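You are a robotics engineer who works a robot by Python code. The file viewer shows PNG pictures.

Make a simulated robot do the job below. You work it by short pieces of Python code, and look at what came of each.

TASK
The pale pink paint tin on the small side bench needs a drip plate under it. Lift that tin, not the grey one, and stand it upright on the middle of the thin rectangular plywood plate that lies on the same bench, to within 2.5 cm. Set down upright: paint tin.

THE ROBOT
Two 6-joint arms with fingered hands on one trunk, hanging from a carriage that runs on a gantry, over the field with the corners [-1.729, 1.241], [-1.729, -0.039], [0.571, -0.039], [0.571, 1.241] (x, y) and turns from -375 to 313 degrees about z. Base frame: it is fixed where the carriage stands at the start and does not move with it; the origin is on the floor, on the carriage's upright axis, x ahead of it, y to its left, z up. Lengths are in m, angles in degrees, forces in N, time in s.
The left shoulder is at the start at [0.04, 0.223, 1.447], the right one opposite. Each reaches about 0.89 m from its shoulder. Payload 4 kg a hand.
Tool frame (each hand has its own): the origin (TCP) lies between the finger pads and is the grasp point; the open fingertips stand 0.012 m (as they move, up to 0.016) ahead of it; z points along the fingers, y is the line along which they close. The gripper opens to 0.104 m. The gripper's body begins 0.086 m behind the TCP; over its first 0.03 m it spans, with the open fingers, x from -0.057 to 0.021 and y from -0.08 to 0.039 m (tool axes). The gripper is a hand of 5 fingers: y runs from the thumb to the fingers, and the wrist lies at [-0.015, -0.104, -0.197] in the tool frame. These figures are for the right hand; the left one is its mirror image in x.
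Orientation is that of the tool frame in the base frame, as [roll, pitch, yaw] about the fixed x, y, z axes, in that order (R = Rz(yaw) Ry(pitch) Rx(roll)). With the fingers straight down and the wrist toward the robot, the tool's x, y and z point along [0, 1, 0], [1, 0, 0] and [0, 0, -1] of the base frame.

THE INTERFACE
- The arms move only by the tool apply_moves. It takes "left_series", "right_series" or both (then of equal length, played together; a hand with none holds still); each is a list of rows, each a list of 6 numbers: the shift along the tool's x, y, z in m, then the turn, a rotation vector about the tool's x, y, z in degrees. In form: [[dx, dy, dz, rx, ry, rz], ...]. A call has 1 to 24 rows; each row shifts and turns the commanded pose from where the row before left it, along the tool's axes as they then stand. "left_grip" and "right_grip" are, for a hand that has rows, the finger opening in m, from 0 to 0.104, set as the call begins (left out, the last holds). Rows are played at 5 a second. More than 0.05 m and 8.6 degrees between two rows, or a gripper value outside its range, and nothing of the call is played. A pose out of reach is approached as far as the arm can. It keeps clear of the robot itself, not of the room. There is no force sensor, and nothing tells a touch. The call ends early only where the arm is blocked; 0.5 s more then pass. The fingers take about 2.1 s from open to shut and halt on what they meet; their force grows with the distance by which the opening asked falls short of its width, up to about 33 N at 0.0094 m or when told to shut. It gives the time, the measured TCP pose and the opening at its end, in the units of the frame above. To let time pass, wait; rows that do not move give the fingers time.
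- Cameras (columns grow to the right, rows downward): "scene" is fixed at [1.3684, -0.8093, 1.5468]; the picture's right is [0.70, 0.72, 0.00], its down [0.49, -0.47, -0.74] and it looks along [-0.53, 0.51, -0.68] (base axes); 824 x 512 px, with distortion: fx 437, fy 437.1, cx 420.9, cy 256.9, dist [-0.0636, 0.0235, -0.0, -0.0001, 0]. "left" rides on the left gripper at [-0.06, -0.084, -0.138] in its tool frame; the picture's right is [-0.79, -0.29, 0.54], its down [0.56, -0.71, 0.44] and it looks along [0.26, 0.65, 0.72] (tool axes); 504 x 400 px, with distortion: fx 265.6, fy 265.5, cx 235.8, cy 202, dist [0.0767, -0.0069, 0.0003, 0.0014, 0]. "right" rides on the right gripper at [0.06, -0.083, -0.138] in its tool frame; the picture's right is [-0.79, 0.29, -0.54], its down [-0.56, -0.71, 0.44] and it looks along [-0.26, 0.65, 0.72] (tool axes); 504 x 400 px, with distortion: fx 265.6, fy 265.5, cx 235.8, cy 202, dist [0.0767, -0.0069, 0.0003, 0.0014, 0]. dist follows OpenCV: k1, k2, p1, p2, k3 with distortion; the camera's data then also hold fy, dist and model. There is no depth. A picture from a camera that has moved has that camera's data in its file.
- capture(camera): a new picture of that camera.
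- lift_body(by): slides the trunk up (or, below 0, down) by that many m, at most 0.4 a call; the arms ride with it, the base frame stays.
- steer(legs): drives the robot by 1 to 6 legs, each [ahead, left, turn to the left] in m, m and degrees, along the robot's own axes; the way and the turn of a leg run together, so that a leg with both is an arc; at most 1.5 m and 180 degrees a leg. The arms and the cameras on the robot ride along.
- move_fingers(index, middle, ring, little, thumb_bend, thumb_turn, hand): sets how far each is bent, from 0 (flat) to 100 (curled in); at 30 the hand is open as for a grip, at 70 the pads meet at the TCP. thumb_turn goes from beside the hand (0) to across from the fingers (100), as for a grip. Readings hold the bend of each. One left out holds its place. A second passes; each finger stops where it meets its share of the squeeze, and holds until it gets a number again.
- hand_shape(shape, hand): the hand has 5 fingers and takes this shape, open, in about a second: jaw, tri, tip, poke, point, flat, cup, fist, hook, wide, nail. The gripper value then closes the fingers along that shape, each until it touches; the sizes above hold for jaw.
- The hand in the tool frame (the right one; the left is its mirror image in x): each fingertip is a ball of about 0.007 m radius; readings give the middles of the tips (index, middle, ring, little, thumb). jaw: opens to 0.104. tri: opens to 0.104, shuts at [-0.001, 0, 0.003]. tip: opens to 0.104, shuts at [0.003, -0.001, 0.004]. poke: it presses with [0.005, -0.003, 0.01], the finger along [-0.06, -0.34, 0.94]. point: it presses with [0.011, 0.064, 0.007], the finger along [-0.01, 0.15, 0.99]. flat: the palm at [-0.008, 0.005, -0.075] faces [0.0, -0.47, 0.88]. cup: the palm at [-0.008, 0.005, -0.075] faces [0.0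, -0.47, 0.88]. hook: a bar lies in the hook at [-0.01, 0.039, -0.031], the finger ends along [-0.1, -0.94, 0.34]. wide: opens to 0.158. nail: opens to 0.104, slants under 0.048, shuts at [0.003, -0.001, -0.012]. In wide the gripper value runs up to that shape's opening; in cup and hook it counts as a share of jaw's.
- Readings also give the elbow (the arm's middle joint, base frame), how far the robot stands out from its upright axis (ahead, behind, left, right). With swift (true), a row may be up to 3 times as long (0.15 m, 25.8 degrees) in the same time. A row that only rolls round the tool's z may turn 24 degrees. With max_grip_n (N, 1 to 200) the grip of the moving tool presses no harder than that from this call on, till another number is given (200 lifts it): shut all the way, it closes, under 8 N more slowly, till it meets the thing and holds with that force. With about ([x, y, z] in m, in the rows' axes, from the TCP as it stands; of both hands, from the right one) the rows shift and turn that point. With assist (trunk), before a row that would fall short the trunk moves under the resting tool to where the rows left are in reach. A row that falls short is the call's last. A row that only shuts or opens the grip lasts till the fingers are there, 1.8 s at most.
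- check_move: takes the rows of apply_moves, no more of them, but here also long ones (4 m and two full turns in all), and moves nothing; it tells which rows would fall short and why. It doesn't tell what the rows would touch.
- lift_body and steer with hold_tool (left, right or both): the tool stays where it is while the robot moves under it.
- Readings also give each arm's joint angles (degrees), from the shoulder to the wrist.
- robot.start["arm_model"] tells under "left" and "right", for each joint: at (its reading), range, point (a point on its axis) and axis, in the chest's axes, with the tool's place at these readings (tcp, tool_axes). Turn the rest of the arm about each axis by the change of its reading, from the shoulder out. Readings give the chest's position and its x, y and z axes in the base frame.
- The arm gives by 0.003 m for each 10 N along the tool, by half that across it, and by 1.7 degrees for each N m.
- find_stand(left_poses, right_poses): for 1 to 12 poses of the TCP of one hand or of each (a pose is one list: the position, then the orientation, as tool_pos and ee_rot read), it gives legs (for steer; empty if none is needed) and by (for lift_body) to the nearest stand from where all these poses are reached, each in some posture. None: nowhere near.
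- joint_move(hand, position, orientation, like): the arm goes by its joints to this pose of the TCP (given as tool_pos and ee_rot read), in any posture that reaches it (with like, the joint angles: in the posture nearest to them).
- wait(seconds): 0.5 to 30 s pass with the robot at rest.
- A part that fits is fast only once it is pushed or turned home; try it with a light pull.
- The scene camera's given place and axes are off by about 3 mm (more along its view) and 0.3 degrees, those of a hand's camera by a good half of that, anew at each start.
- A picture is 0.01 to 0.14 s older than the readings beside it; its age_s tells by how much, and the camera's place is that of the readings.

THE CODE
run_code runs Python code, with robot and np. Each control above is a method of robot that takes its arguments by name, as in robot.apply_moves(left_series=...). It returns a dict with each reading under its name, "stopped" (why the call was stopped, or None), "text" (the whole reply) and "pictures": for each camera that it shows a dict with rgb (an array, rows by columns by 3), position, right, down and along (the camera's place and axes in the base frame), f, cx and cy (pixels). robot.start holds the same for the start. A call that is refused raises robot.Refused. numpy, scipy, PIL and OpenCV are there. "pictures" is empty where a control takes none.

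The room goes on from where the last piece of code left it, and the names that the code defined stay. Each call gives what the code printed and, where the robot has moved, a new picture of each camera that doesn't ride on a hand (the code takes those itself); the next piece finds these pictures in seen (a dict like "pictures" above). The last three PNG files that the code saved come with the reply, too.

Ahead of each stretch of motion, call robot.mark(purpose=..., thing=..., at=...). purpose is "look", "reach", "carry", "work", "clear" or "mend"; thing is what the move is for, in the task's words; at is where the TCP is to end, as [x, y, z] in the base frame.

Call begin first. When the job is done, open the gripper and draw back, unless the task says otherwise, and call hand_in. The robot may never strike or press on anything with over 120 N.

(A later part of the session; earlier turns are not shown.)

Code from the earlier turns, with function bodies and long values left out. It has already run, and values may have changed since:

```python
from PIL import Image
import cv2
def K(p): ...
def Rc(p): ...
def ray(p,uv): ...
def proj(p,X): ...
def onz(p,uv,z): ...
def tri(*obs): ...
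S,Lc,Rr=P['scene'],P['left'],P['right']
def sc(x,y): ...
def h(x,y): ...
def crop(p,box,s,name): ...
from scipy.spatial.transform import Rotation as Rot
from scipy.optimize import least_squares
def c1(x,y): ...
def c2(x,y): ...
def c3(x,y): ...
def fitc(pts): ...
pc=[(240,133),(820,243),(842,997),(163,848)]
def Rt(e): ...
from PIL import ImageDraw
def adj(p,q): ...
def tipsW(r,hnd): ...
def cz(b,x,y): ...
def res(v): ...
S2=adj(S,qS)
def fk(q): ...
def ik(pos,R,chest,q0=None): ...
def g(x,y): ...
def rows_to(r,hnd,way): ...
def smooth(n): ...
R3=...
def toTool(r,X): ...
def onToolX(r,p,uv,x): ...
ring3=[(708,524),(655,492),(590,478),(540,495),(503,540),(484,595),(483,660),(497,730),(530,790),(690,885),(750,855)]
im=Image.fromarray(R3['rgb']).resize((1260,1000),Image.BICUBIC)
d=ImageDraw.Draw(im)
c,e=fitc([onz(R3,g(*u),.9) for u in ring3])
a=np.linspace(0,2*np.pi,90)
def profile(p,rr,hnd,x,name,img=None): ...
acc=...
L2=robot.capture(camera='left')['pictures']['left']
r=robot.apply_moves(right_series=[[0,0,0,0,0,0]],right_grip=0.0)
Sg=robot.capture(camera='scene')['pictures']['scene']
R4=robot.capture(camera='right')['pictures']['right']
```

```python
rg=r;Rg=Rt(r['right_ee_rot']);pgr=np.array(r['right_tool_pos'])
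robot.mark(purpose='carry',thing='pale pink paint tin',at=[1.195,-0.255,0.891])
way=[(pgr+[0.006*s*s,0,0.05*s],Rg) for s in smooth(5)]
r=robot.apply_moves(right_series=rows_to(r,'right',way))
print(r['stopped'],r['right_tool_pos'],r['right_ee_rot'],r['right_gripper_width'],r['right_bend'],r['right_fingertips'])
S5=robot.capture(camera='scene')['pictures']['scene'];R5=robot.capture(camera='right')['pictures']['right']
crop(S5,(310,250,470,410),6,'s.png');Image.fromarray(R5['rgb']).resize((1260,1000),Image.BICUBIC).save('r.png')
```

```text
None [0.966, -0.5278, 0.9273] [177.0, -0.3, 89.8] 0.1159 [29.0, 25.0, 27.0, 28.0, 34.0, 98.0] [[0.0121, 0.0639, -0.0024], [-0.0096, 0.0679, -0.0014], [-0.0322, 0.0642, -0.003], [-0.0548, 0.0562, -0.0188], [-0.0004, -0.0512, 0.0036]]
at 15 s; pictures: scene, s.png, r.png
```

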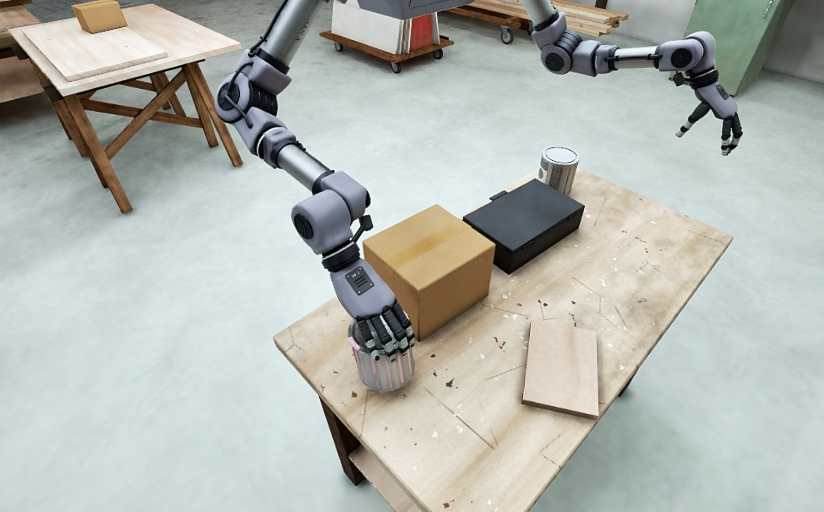

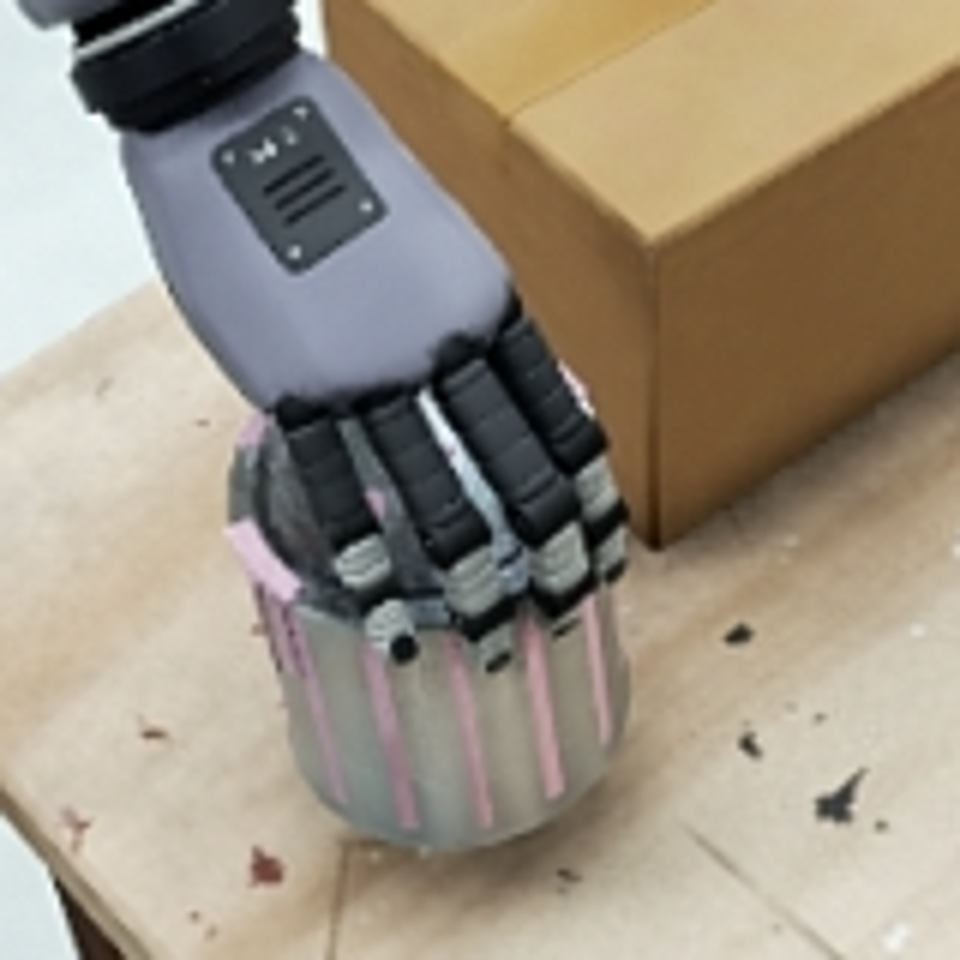

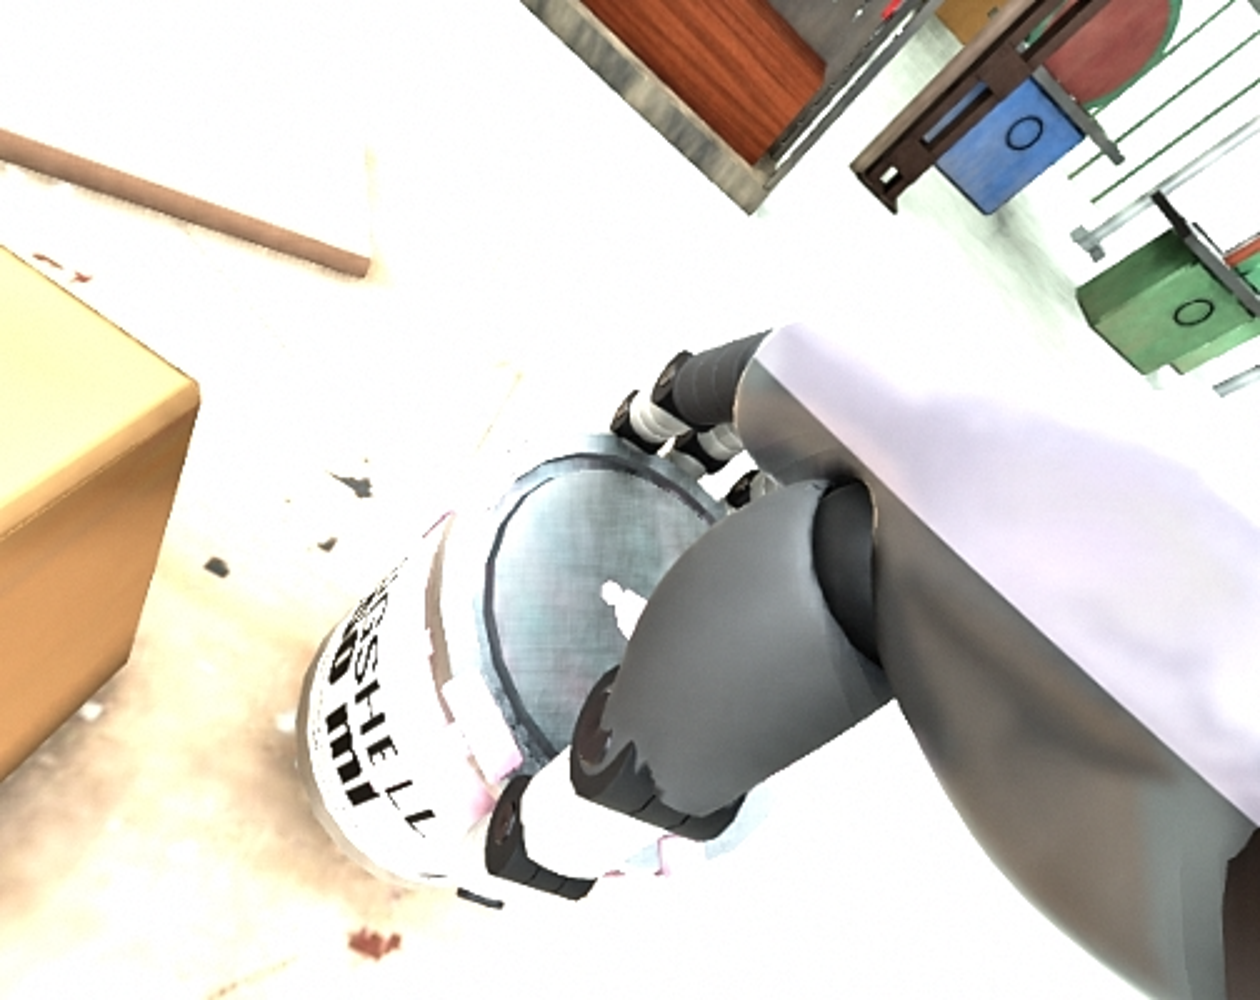

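```python
q=robot.capture(camera='right');R6=q['pictures']['right'];print(q.get('clock'))
print('diff',np.abs(R6['rgb'].astype(float)-R5['rgb'])[170:360,110:260].mean(),np.abs(R4['rgb'].astype(float)-R5['rgb'])[170:360,110:260].mean())
def s6(x,y,b=(310,250)): return (b[0]+(x+.5)/6-.5,b[1]+(y+.5)/6-.5)
aa=np.linspace(0,2*np.pi,720)
def circ(v,rad,dz):
    R=Rot.from_rotvec([v[3],v[4],0],degrees=True).as_matrix()
    return v[:3]+np.c_[rad*np.cos(aa),rad*np.sin(aa),np.full(720,dz)]@R.T
def dist(p,C,pts):
    U=proj(p,C);out=[]
    for u in pts:
        i=np.argmin(np.linalg.norm(U[:-1]-u,axis=1));t=U[i+1]-U[i-1 if i else -2];t/=np.linalg.norm(t);d=u-U[i];out.append(t[0]*d[1]-t[1]*d[0])
    return np.array(out)
def fit_tin(obs,v0):
    s=least_squares(lambda v:np.concatenate([dist(p,circ(v,rad,dz),np.array(pts)) for p,rad,dz,pts in obs]),v0,x_scale=[.001,.001,.001,1,1],diff_step=None,loss='soft_l1')
    return s.x,s.fun
ring5=[(712,520),(665,478),(620,463),(578,461),(535,480),(503,520),(490,570),(489,630),(510,700),(545,752)]
botR5=[(312,665),(298,720),(303,775),(330,835),(375,875)]
botS5=[(288,745),(320,805),(380,840),(450,850),(520,835),(590,785),(628,715)]
topS5=[(240,440),(226,490),(232,545),(290,600),(420,628)]
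v,f=fit_tin([(R5,.0452,0,[g(*u) for u in ring5]),(R5,.0546,-.118,[g(*u) for u in botR5]),(S2,.0546,-.118,[s6(*u) for u in botS5]),(S2,.0546,0,[s6(*u) for u in topS5])],np.array([.975,-.537,.945,0,0]))
print(v.round(4),f.round(1));print('bottom',circ(v,0,-.118)[0].round(4),'low',circ(v,.0546,-.118)[:,2].min(),'tool',toTool(r,v[:3]))
ring4=[(725,507),(680,468),(635,450),(590,445),(545,460),(512,500),(497,555),(500,620),(525,690),(560,742)]
botR4=[(312,665),(298,720),(303,785),(335,850),(385,890)]
botS4=[(276,790),(310,850),(370,886),(440,898),(510,886),(575,840),(606,770)]
topS4=[(248,520),(237,565),(244,615),(300,676),(430,706)]
v4,f=fit_tin([(R4,.0452,0,[g(*u) for u in ring4]),(R4,.0546,-.118,[g(*u) for u in botR4]),(S2,.0546,-.118,[s6(*u) for u in botS4]),(S2,.0546,0,[s6(*u) for u in topS4])],np.array([.969,-.537,.9,0,0]))
print(v4.round(4),f.round(1));print('bottom',circ(v4,0,-.118)[0].round(4),'tool',toTool(rg,v4[:3]))
Image.fromarray(R6['rgb']).resize((1260,1000),Image.BICUBIC).save('r.png')
```

```text
None
diff 5.104222222222222 25.182397660818715
[ 0.9731 -0.5369  0.9428  1.3031 -2.7805] [ 0.   1.2  0.3  0.6  0.2 -0.  -0.7  0.3  0.8  0.2  0.3  0.1 -0.3  0.
  0.3  0.7  0.6  0.  -0.1 -0.2 -0.4  0.1 -0.4  0.2  1.5  1.   1.5]
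bottom [ 0.9788 -0.5342  0.825 ] low 0.8220459623962416 tool [-0.0090192   0.00791297 -0.01515544]
[ 0.9661 -0.5363  0.9015  0.5883 -1.1885] [ 0.6  1.1  0.2  0.2  0.4 -0.4 -0.5  0.2  0.6  0.7  0.3 -0.2 -0.3  0.2
  0.7  1.1  0.3 -0.5 -0.4  0.3  0.5 -0.1 -1.9 -1.   0.4  1.5  3.2]
bottom [ 0.9686 -0.535   0.7835] tool [-0.00857546  0.00838697 -0.02249059]
at 15 s; pictures: r.png
```

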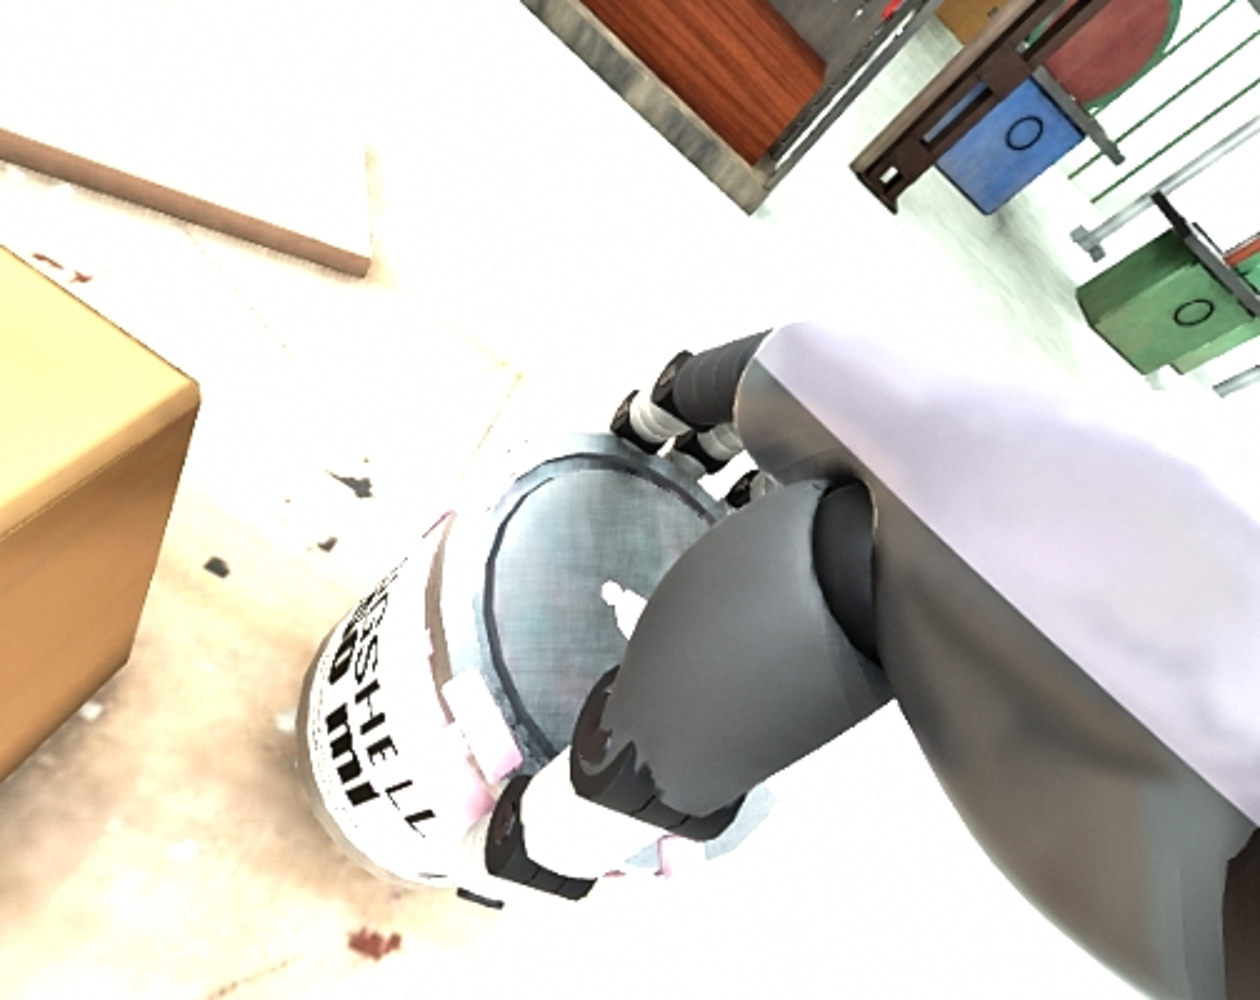

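```python
Q=np.array([onz(S2,c2(*u),.795) for u in pc]);PC=Q.mean(0);print(PC)
p0=np.array(r['right_tool_pos']);R0=Rt(r['right_ee_rot'])
corrv=np.array([-.9,2.0,0]);dR=Rot.from_rotvec(corrv,degrees=True).as_matrix()
off=dR@(circ(v,0,-.118)[0]-p0);print(off)
pe=np.array([PC[0]-off[0],PC[1]-off[1],.795+.018-off[2]])
robot.mark(purpose='carry',thing='pale pink paint tin',at=[float(pe[0]),float(pe[1]),float(.795-off[2])])
ctl=np.array([1.14,-.50,p0[2]+.008])
tt=np.linspace(0,1,400);B=((1-tt)**2)[:,None]*p0+(2*tt*(1-tt))[:,None]*ctl+(tt**2)[:,None]*pe
L=np.r_[0,np.cumsum(np.linalg.norm(np.diff(B,axis=0),axis=1))]
way=[(np.array([np.interp(s*L[-1],L,B[:,k]) for k in range(3)]),Rot.from_rotvec(corrv*s,degrees=True).as_matrix()@R0) for s in smooth(15)]
rows=rows_to(r,'right',way);print(np.linalg.norm(np.array(rows)[:,:3],axis=1).round(3))
ck=robot.check_move(right_series=rows)['text'];print(ck)
if 'every row is in reach' in ck:
    r=robot.apply_moves(right_series=rows)
    print(r['stopped'],r['right_tool_pos'],r['right_ee_rot'],r['right_gripper_width'],r['right_bend'],r['right_fingertips'])
    S7=robot.capture(camera='scene')['pictures']['scene'];R7=robot.capture(camera='right')['pictures']['right']
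    crop(S7,(490,270,650,430),6,'s.png');Image.fromarray(R7['rgb']).resize((1260,1000),Image.BICUBIC).save('r.png')
```

```text
[ 1.20516622 -0.2646187   0.795     ]
[ 0.0092237  -0.00805246 -0.10259979]
[0.005 0.014 0.021 0.027 0.032 0.035 0.037 0.038 0.037 0.035 0.032 0.027
 0.021 0.014 0.005]
every row is in reach
right fingertips at the last pose, as now bent (base frame): [[1.259, -0.244, 0.918], [1.262, -0.266, 0.917], [1.258, -0.288, 0.918], [1.25, -0.311, 0.936], [1.144, -0.256, 0.91]]
None [1.1937, -0.2556, 0.915] [179.1, 0.7, 89.8] 0.1068 [29.0, 26.0, 27.0, 27.0, 35.0, 98.0] [[0.012, 0.0631, -0.0005], [-0.0103, 0.0667, -0.0011], [-0.0322, 0.0628, -0.002], [-0.0548, 0.057, -0.0203], [-0.0008, -0.0517, 0.0029]]
at 19 s; pictures: scene, s.png, r.png
```

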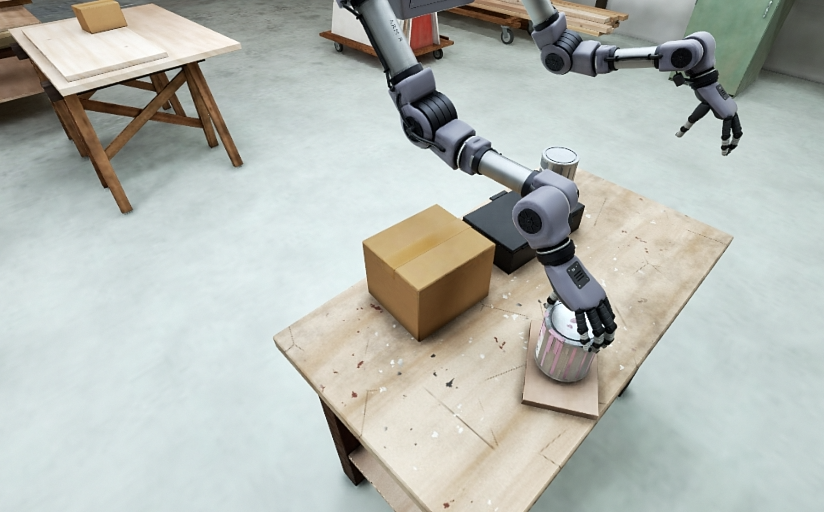

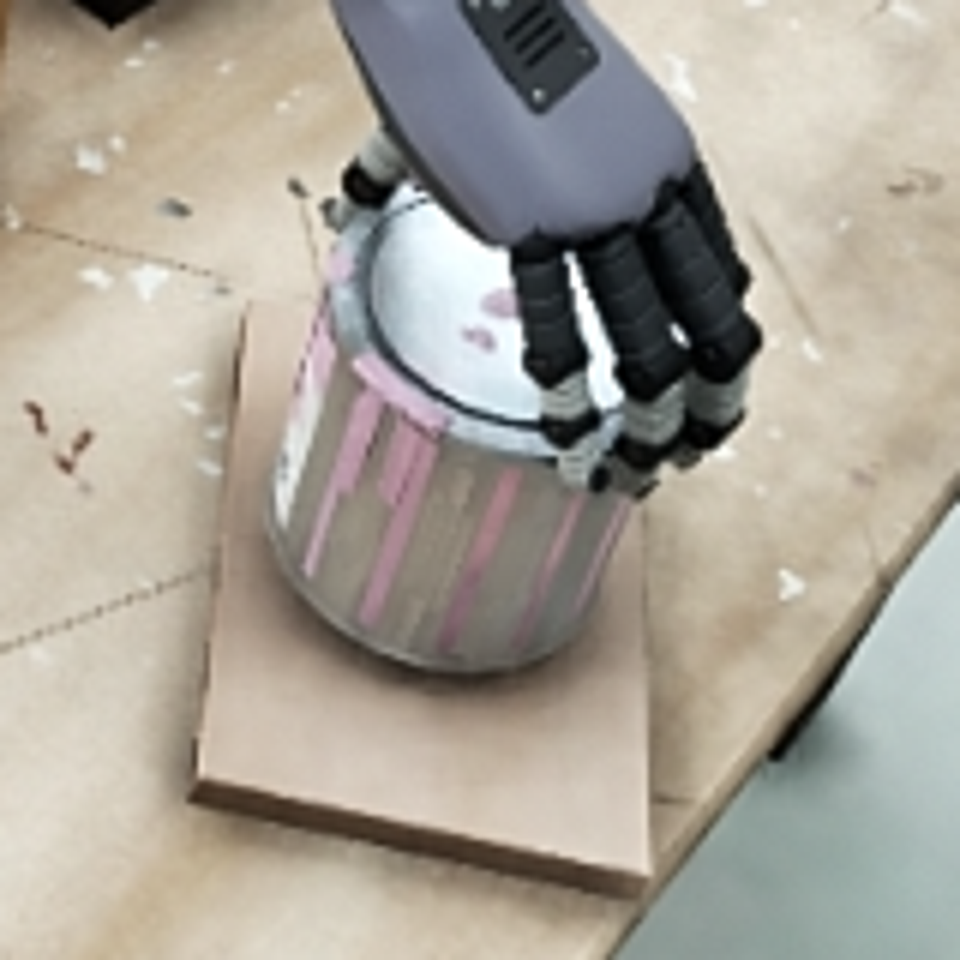

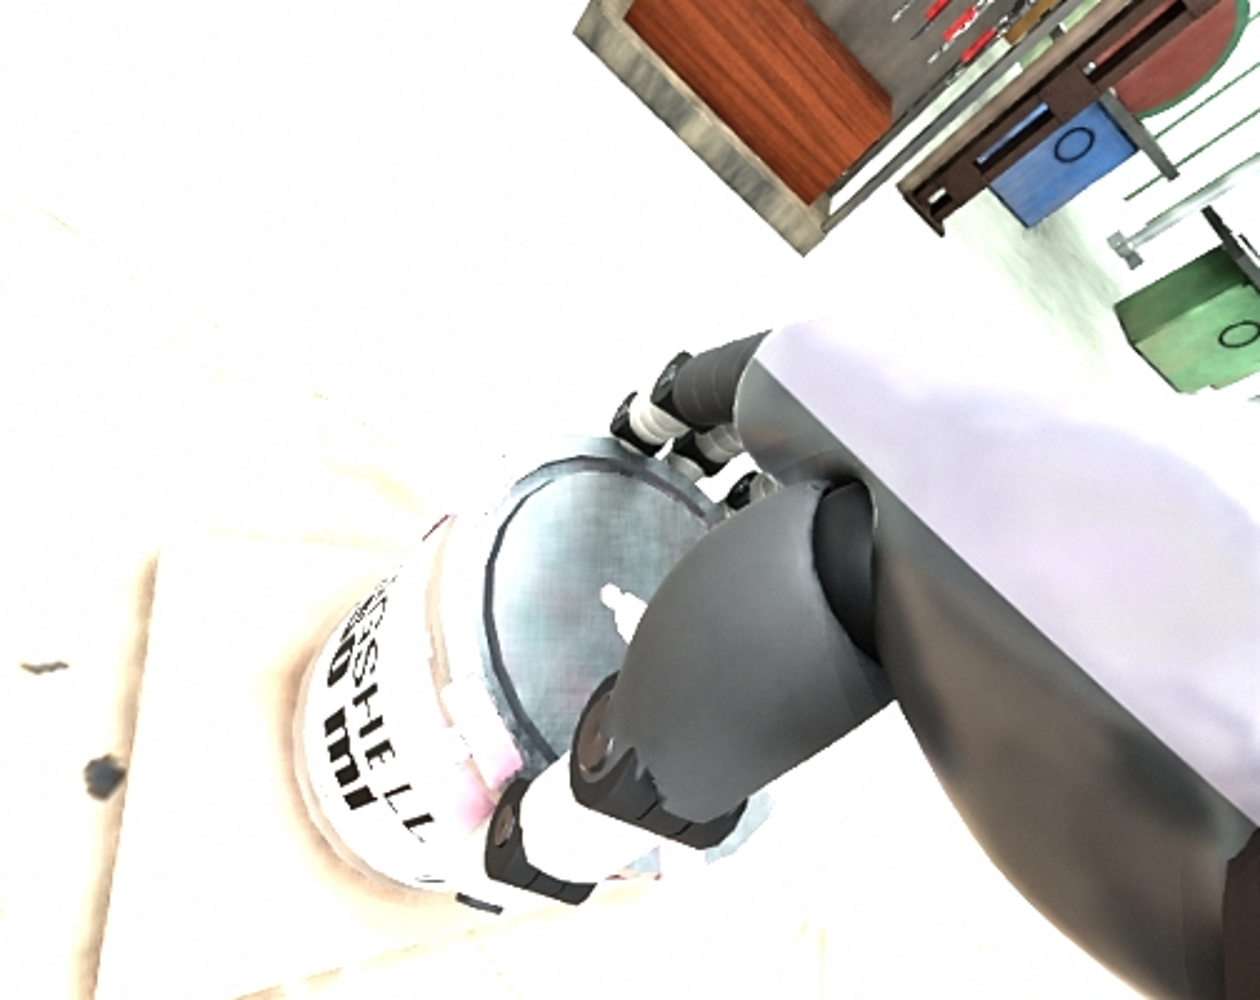

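```python
b7=(490,270)
ring7=[(706,520),(665,483),(620,466),(578,464),(535,483),(503,520),(489,570),(488,630),(510,703),(545,755)]
botS7=[(265,525),(290,585),(340,635),(400,665),(470,672),(535,660),(575,635)]
ringS7=[(425,200),(385,225),(368,275),(378,335),(420,388),(480,416),(535,425)]
v7,f=fit_tin([(R7,.0452,0,[g(*u) for u in ring7]),(S2,.0546,-.118,[s6(*u,b7) for u in botS7]),(S2,.0452,0,[s6(*u,b7) for u in ringS7])],np.array([1.203,-.264,.93,0,0]))
print(v7.round(4),f.round(1));print('bottom',circ(v7,0,-.118)[0].round(4),'low',circ(v7,.0546,-.118)[:,2].min(),'tool',toTool(r,v7[:3]))
print('plate corner',tri((S2,c2(820,243)),(R7,g(160,545))))
print(PC)
```

```text
[ 1.2013 -0.265   0.9278 -0.0304 -0.3198] [-0.5  1.   0.6  0.7  0.1  0.1 -0.6  0.1  0.5  0.1  0.8  0.6  0.6  0.4
 -0.4 -0.3  0.1  0.4  0.5 -0.4  0.5  1.3  0.6 -0. ]
bottom [ 1.2019 -0.265   0.8098] low 0.8094566157636375 tool [-0.0095004   0.00781987 -0.01252447]
plate corner (array([ 1.2124, -0.1454,  0.7957]), [np.float64(0.0011), np.float64(0.0011)])
[ 1.20516622 -0.2646187   0.795     ]
at 19 s; pictures: none, as the robot has not moved
```

```python
p0=np.array(r['right_tool_pos']);R0=Rt(r['right_ee_rot'])
robot.mark(purpose='carry',thing='pale pink paint tin',at=(p0+[.003,0,-.018]).tolist())
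way=[(p0+[dx,0,dz],R0) for dx,dz in [(.002,-.005),(.003,-.011),(.003,-.015),(.003,-.018)]]
r=robot.apply_moves(right_series=rows_to(r,'right',way))
print(r['stopped'],r['right_tool_pos'],r['right_ee_rot'],r['right_gripper_width'],r['right_bend'],r['right_fingertips'])
S8=robot.capture(camera='scene')['pictures']['scene'];R8=robot.capture(camera='right')['pictures']['right']
crop(S8,(490,270,650,430),6,'s.png');Image.fromarray(R8['rgb']).resize((1260,1000),Image.BICUBIC).save('r.png')
```

```text
None [1.1984, -0.2562, 0.9028] [179.1, 1.0, 89.7] 0.1066 [29.0, 26.0, 27.0, 26.0, 34.0, 98.0] [[0.012, 0.0631, -0.0005], [-0.0096, 0.0668, 0.0003], [-0.0322, 0.0628, -0.002], [-0.0548, 0.057, -0.0203], [-0.0008, -0.0517, 0.0029]]
at 20 s; pictures: scene, s.png, r.png
```

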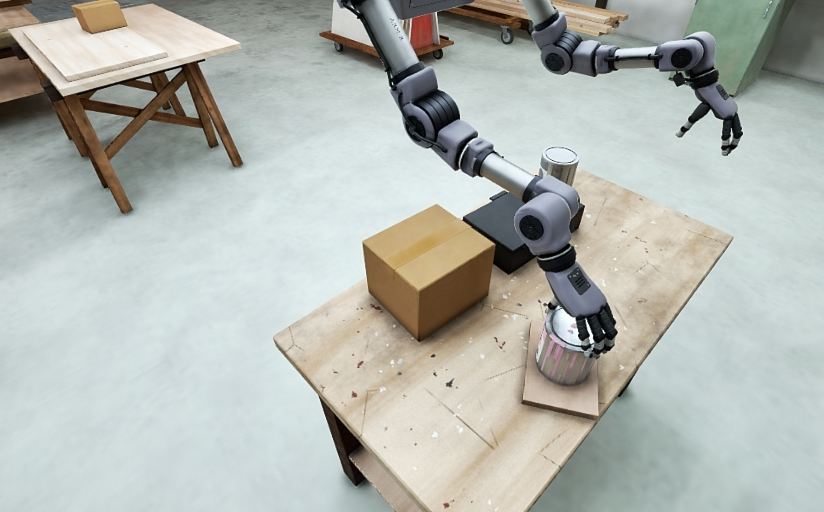

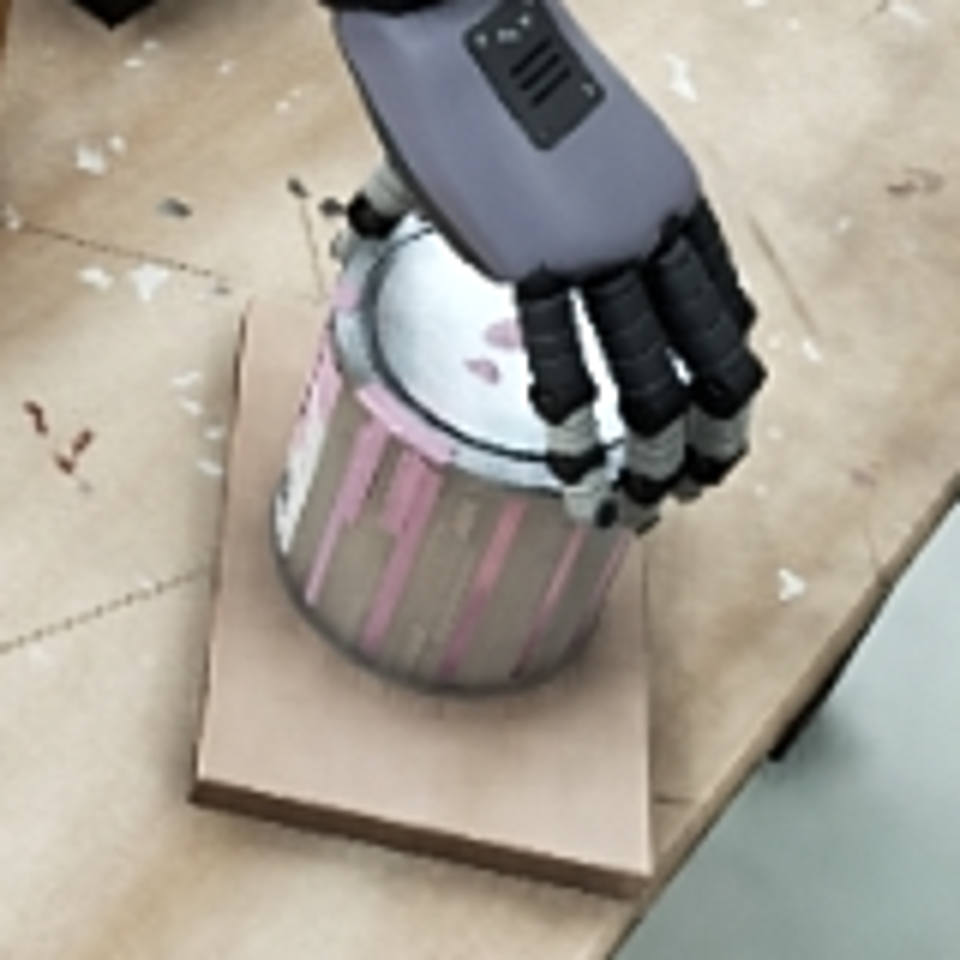

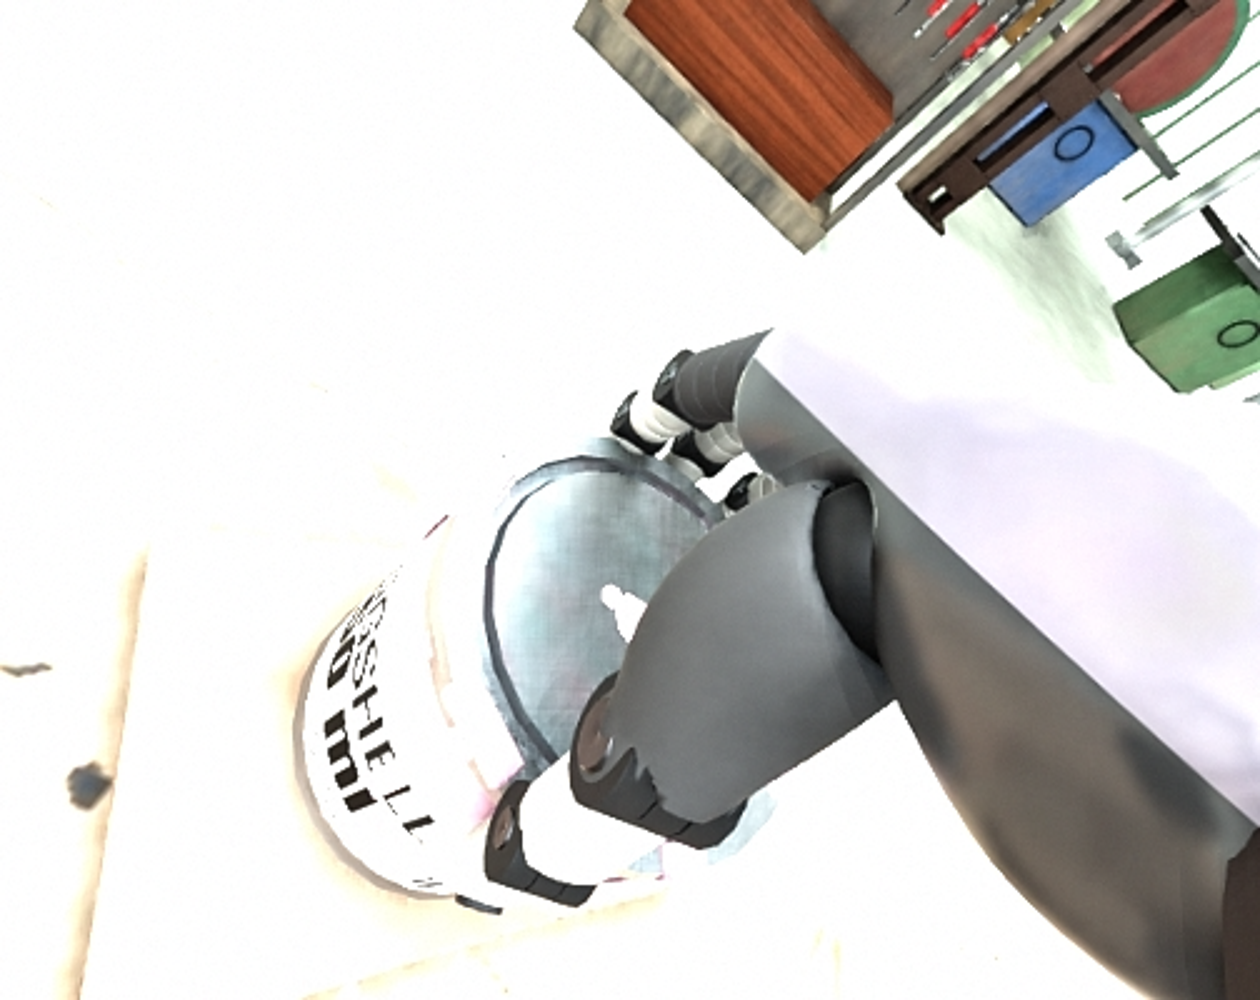

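```python
p0=np.array(r['right_tool_pos']);R0=Rt(r['right_ee_rot'])
robot.mark(purpose='clear',thing='pale pink paint tin',at=(p0+[-.09,-.02,.17]).tolist())
way=[(p0,R0)]+[(p0+d,R0) for d in [(0.001,0,.012),(0.002,0,.04),(0,0,.078),(-.017,-.004,.116),(-.048,-.011,.147),(-.077,-.017,.164),(-.09,-.02,.17)]]
r=robot.apply_moves(right_series=rows_to(r,'right',way),right_grip=0.155)
print(r['stopped'],r['right_tool_pos'],r['right_ee_rot'],r['right_gripper_width'])
S9=robot.capture(camera='scene')['pictures']['scene'];R9=robot.capture(camera='right')['pictures']['right']
crop(S9,(490,270,650,430),6,'s.png');Image.fromarray(R9['rgb']).resize((1260,1000),Image.BICUBIC).save('r.png')
Image.fromarray(np.clip(np.abs(S9['rgb'].astype(int)-S['rgb'])*3,0,255).astype(np.uint8)).save('d.png')
```

```text
None [1.108, -0.2777, 1.0689] [178.7, 0.8, 89.8] 0.1533
at 23 s; pictures: scene, s.png, r.png, d.png
```

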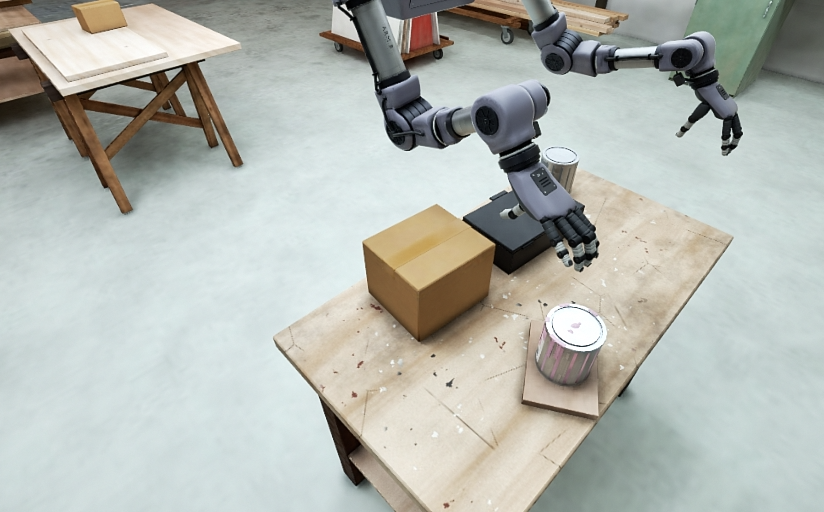

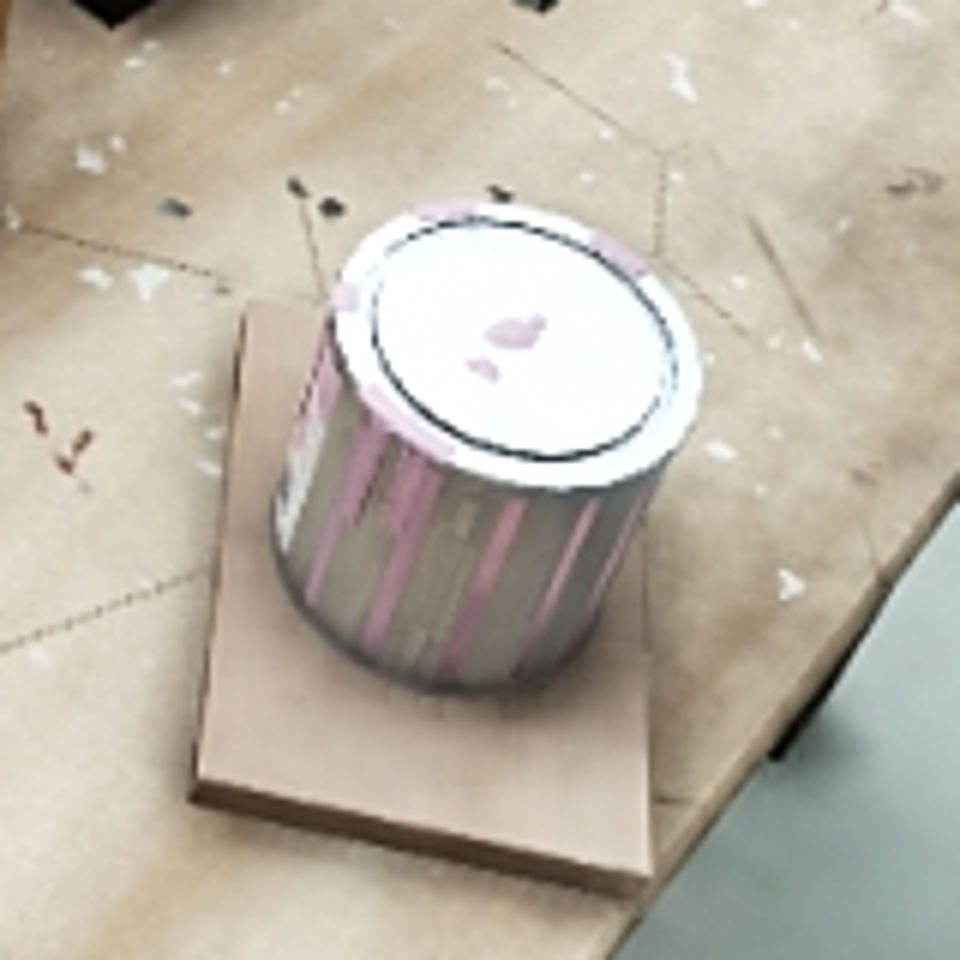

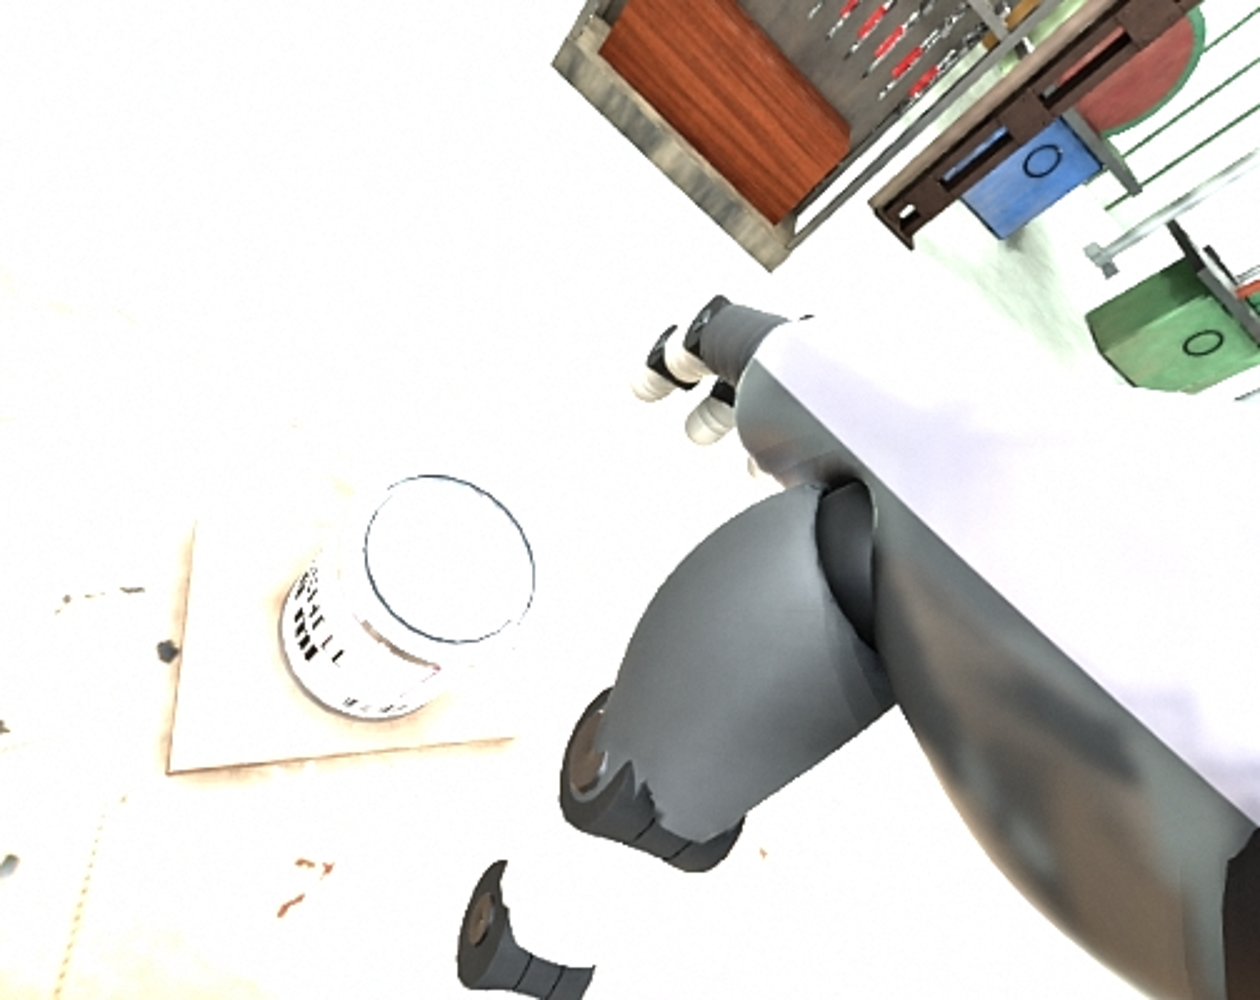

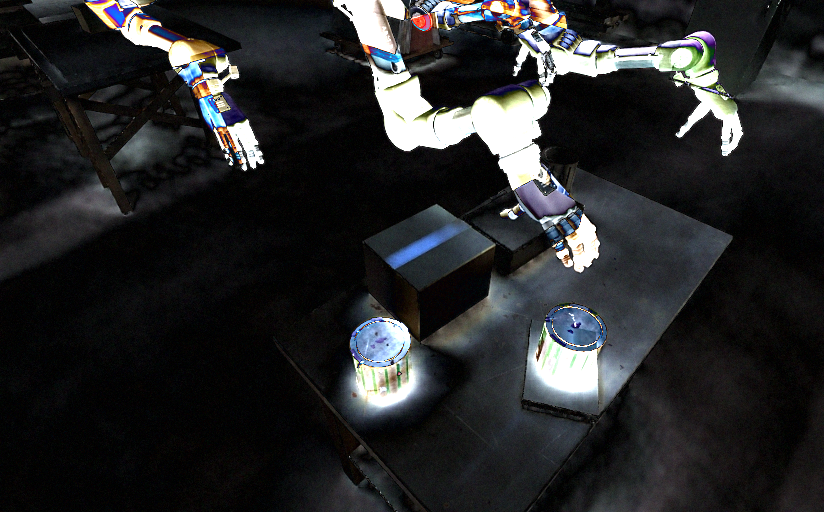

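```python
botS9=[(272,545),(297,608),(345,657),(405,686),(470,694),(535,684),(580,655)]
print('base',fitc([onz(S2,s6(*u,b7),.796) for u in botS9]),'plate',PC.round(4))
ringS9=[(470,219),(400,242),(373,305),(395,380),(470,440),(550,459),(630,438),(675,370),(640,285),(560,235)]
ringR9=[(435,476),(385,493),(365,550),(385,605),(455,642),(510,625),(535,575),(500,505)]
v9,f=fit_tin([(R9,.0452,0,[g(*u) for u in ringR9]),(S2,.0546,-.118,[s6(*u,b7) for u in botS9]),(S2,.0452,0,[s6(*u,b7) for u in ringS9])],np.array([1.205,-.264,.915,0,0]))
print(v9.round(4),np.abs(f).max().round(1),'offset',np.linalg.norm(circ(v9,0,-.118)[0][:2]-PC[:2]).round(4))
```

```text
base (array([ 1.2037, -0.2613,  0.0555]), np.float64(0.001)) plate [ 1.2052 -0.2646  0.795 ]
[ 1.2063 -0.2658  0.9189  0.3073  0.6564] 0.9 offset 0.0006
at 23 s; pictures: none, as the robot has not moved
```

Request:
hand_in()

```text
Handed in.
```

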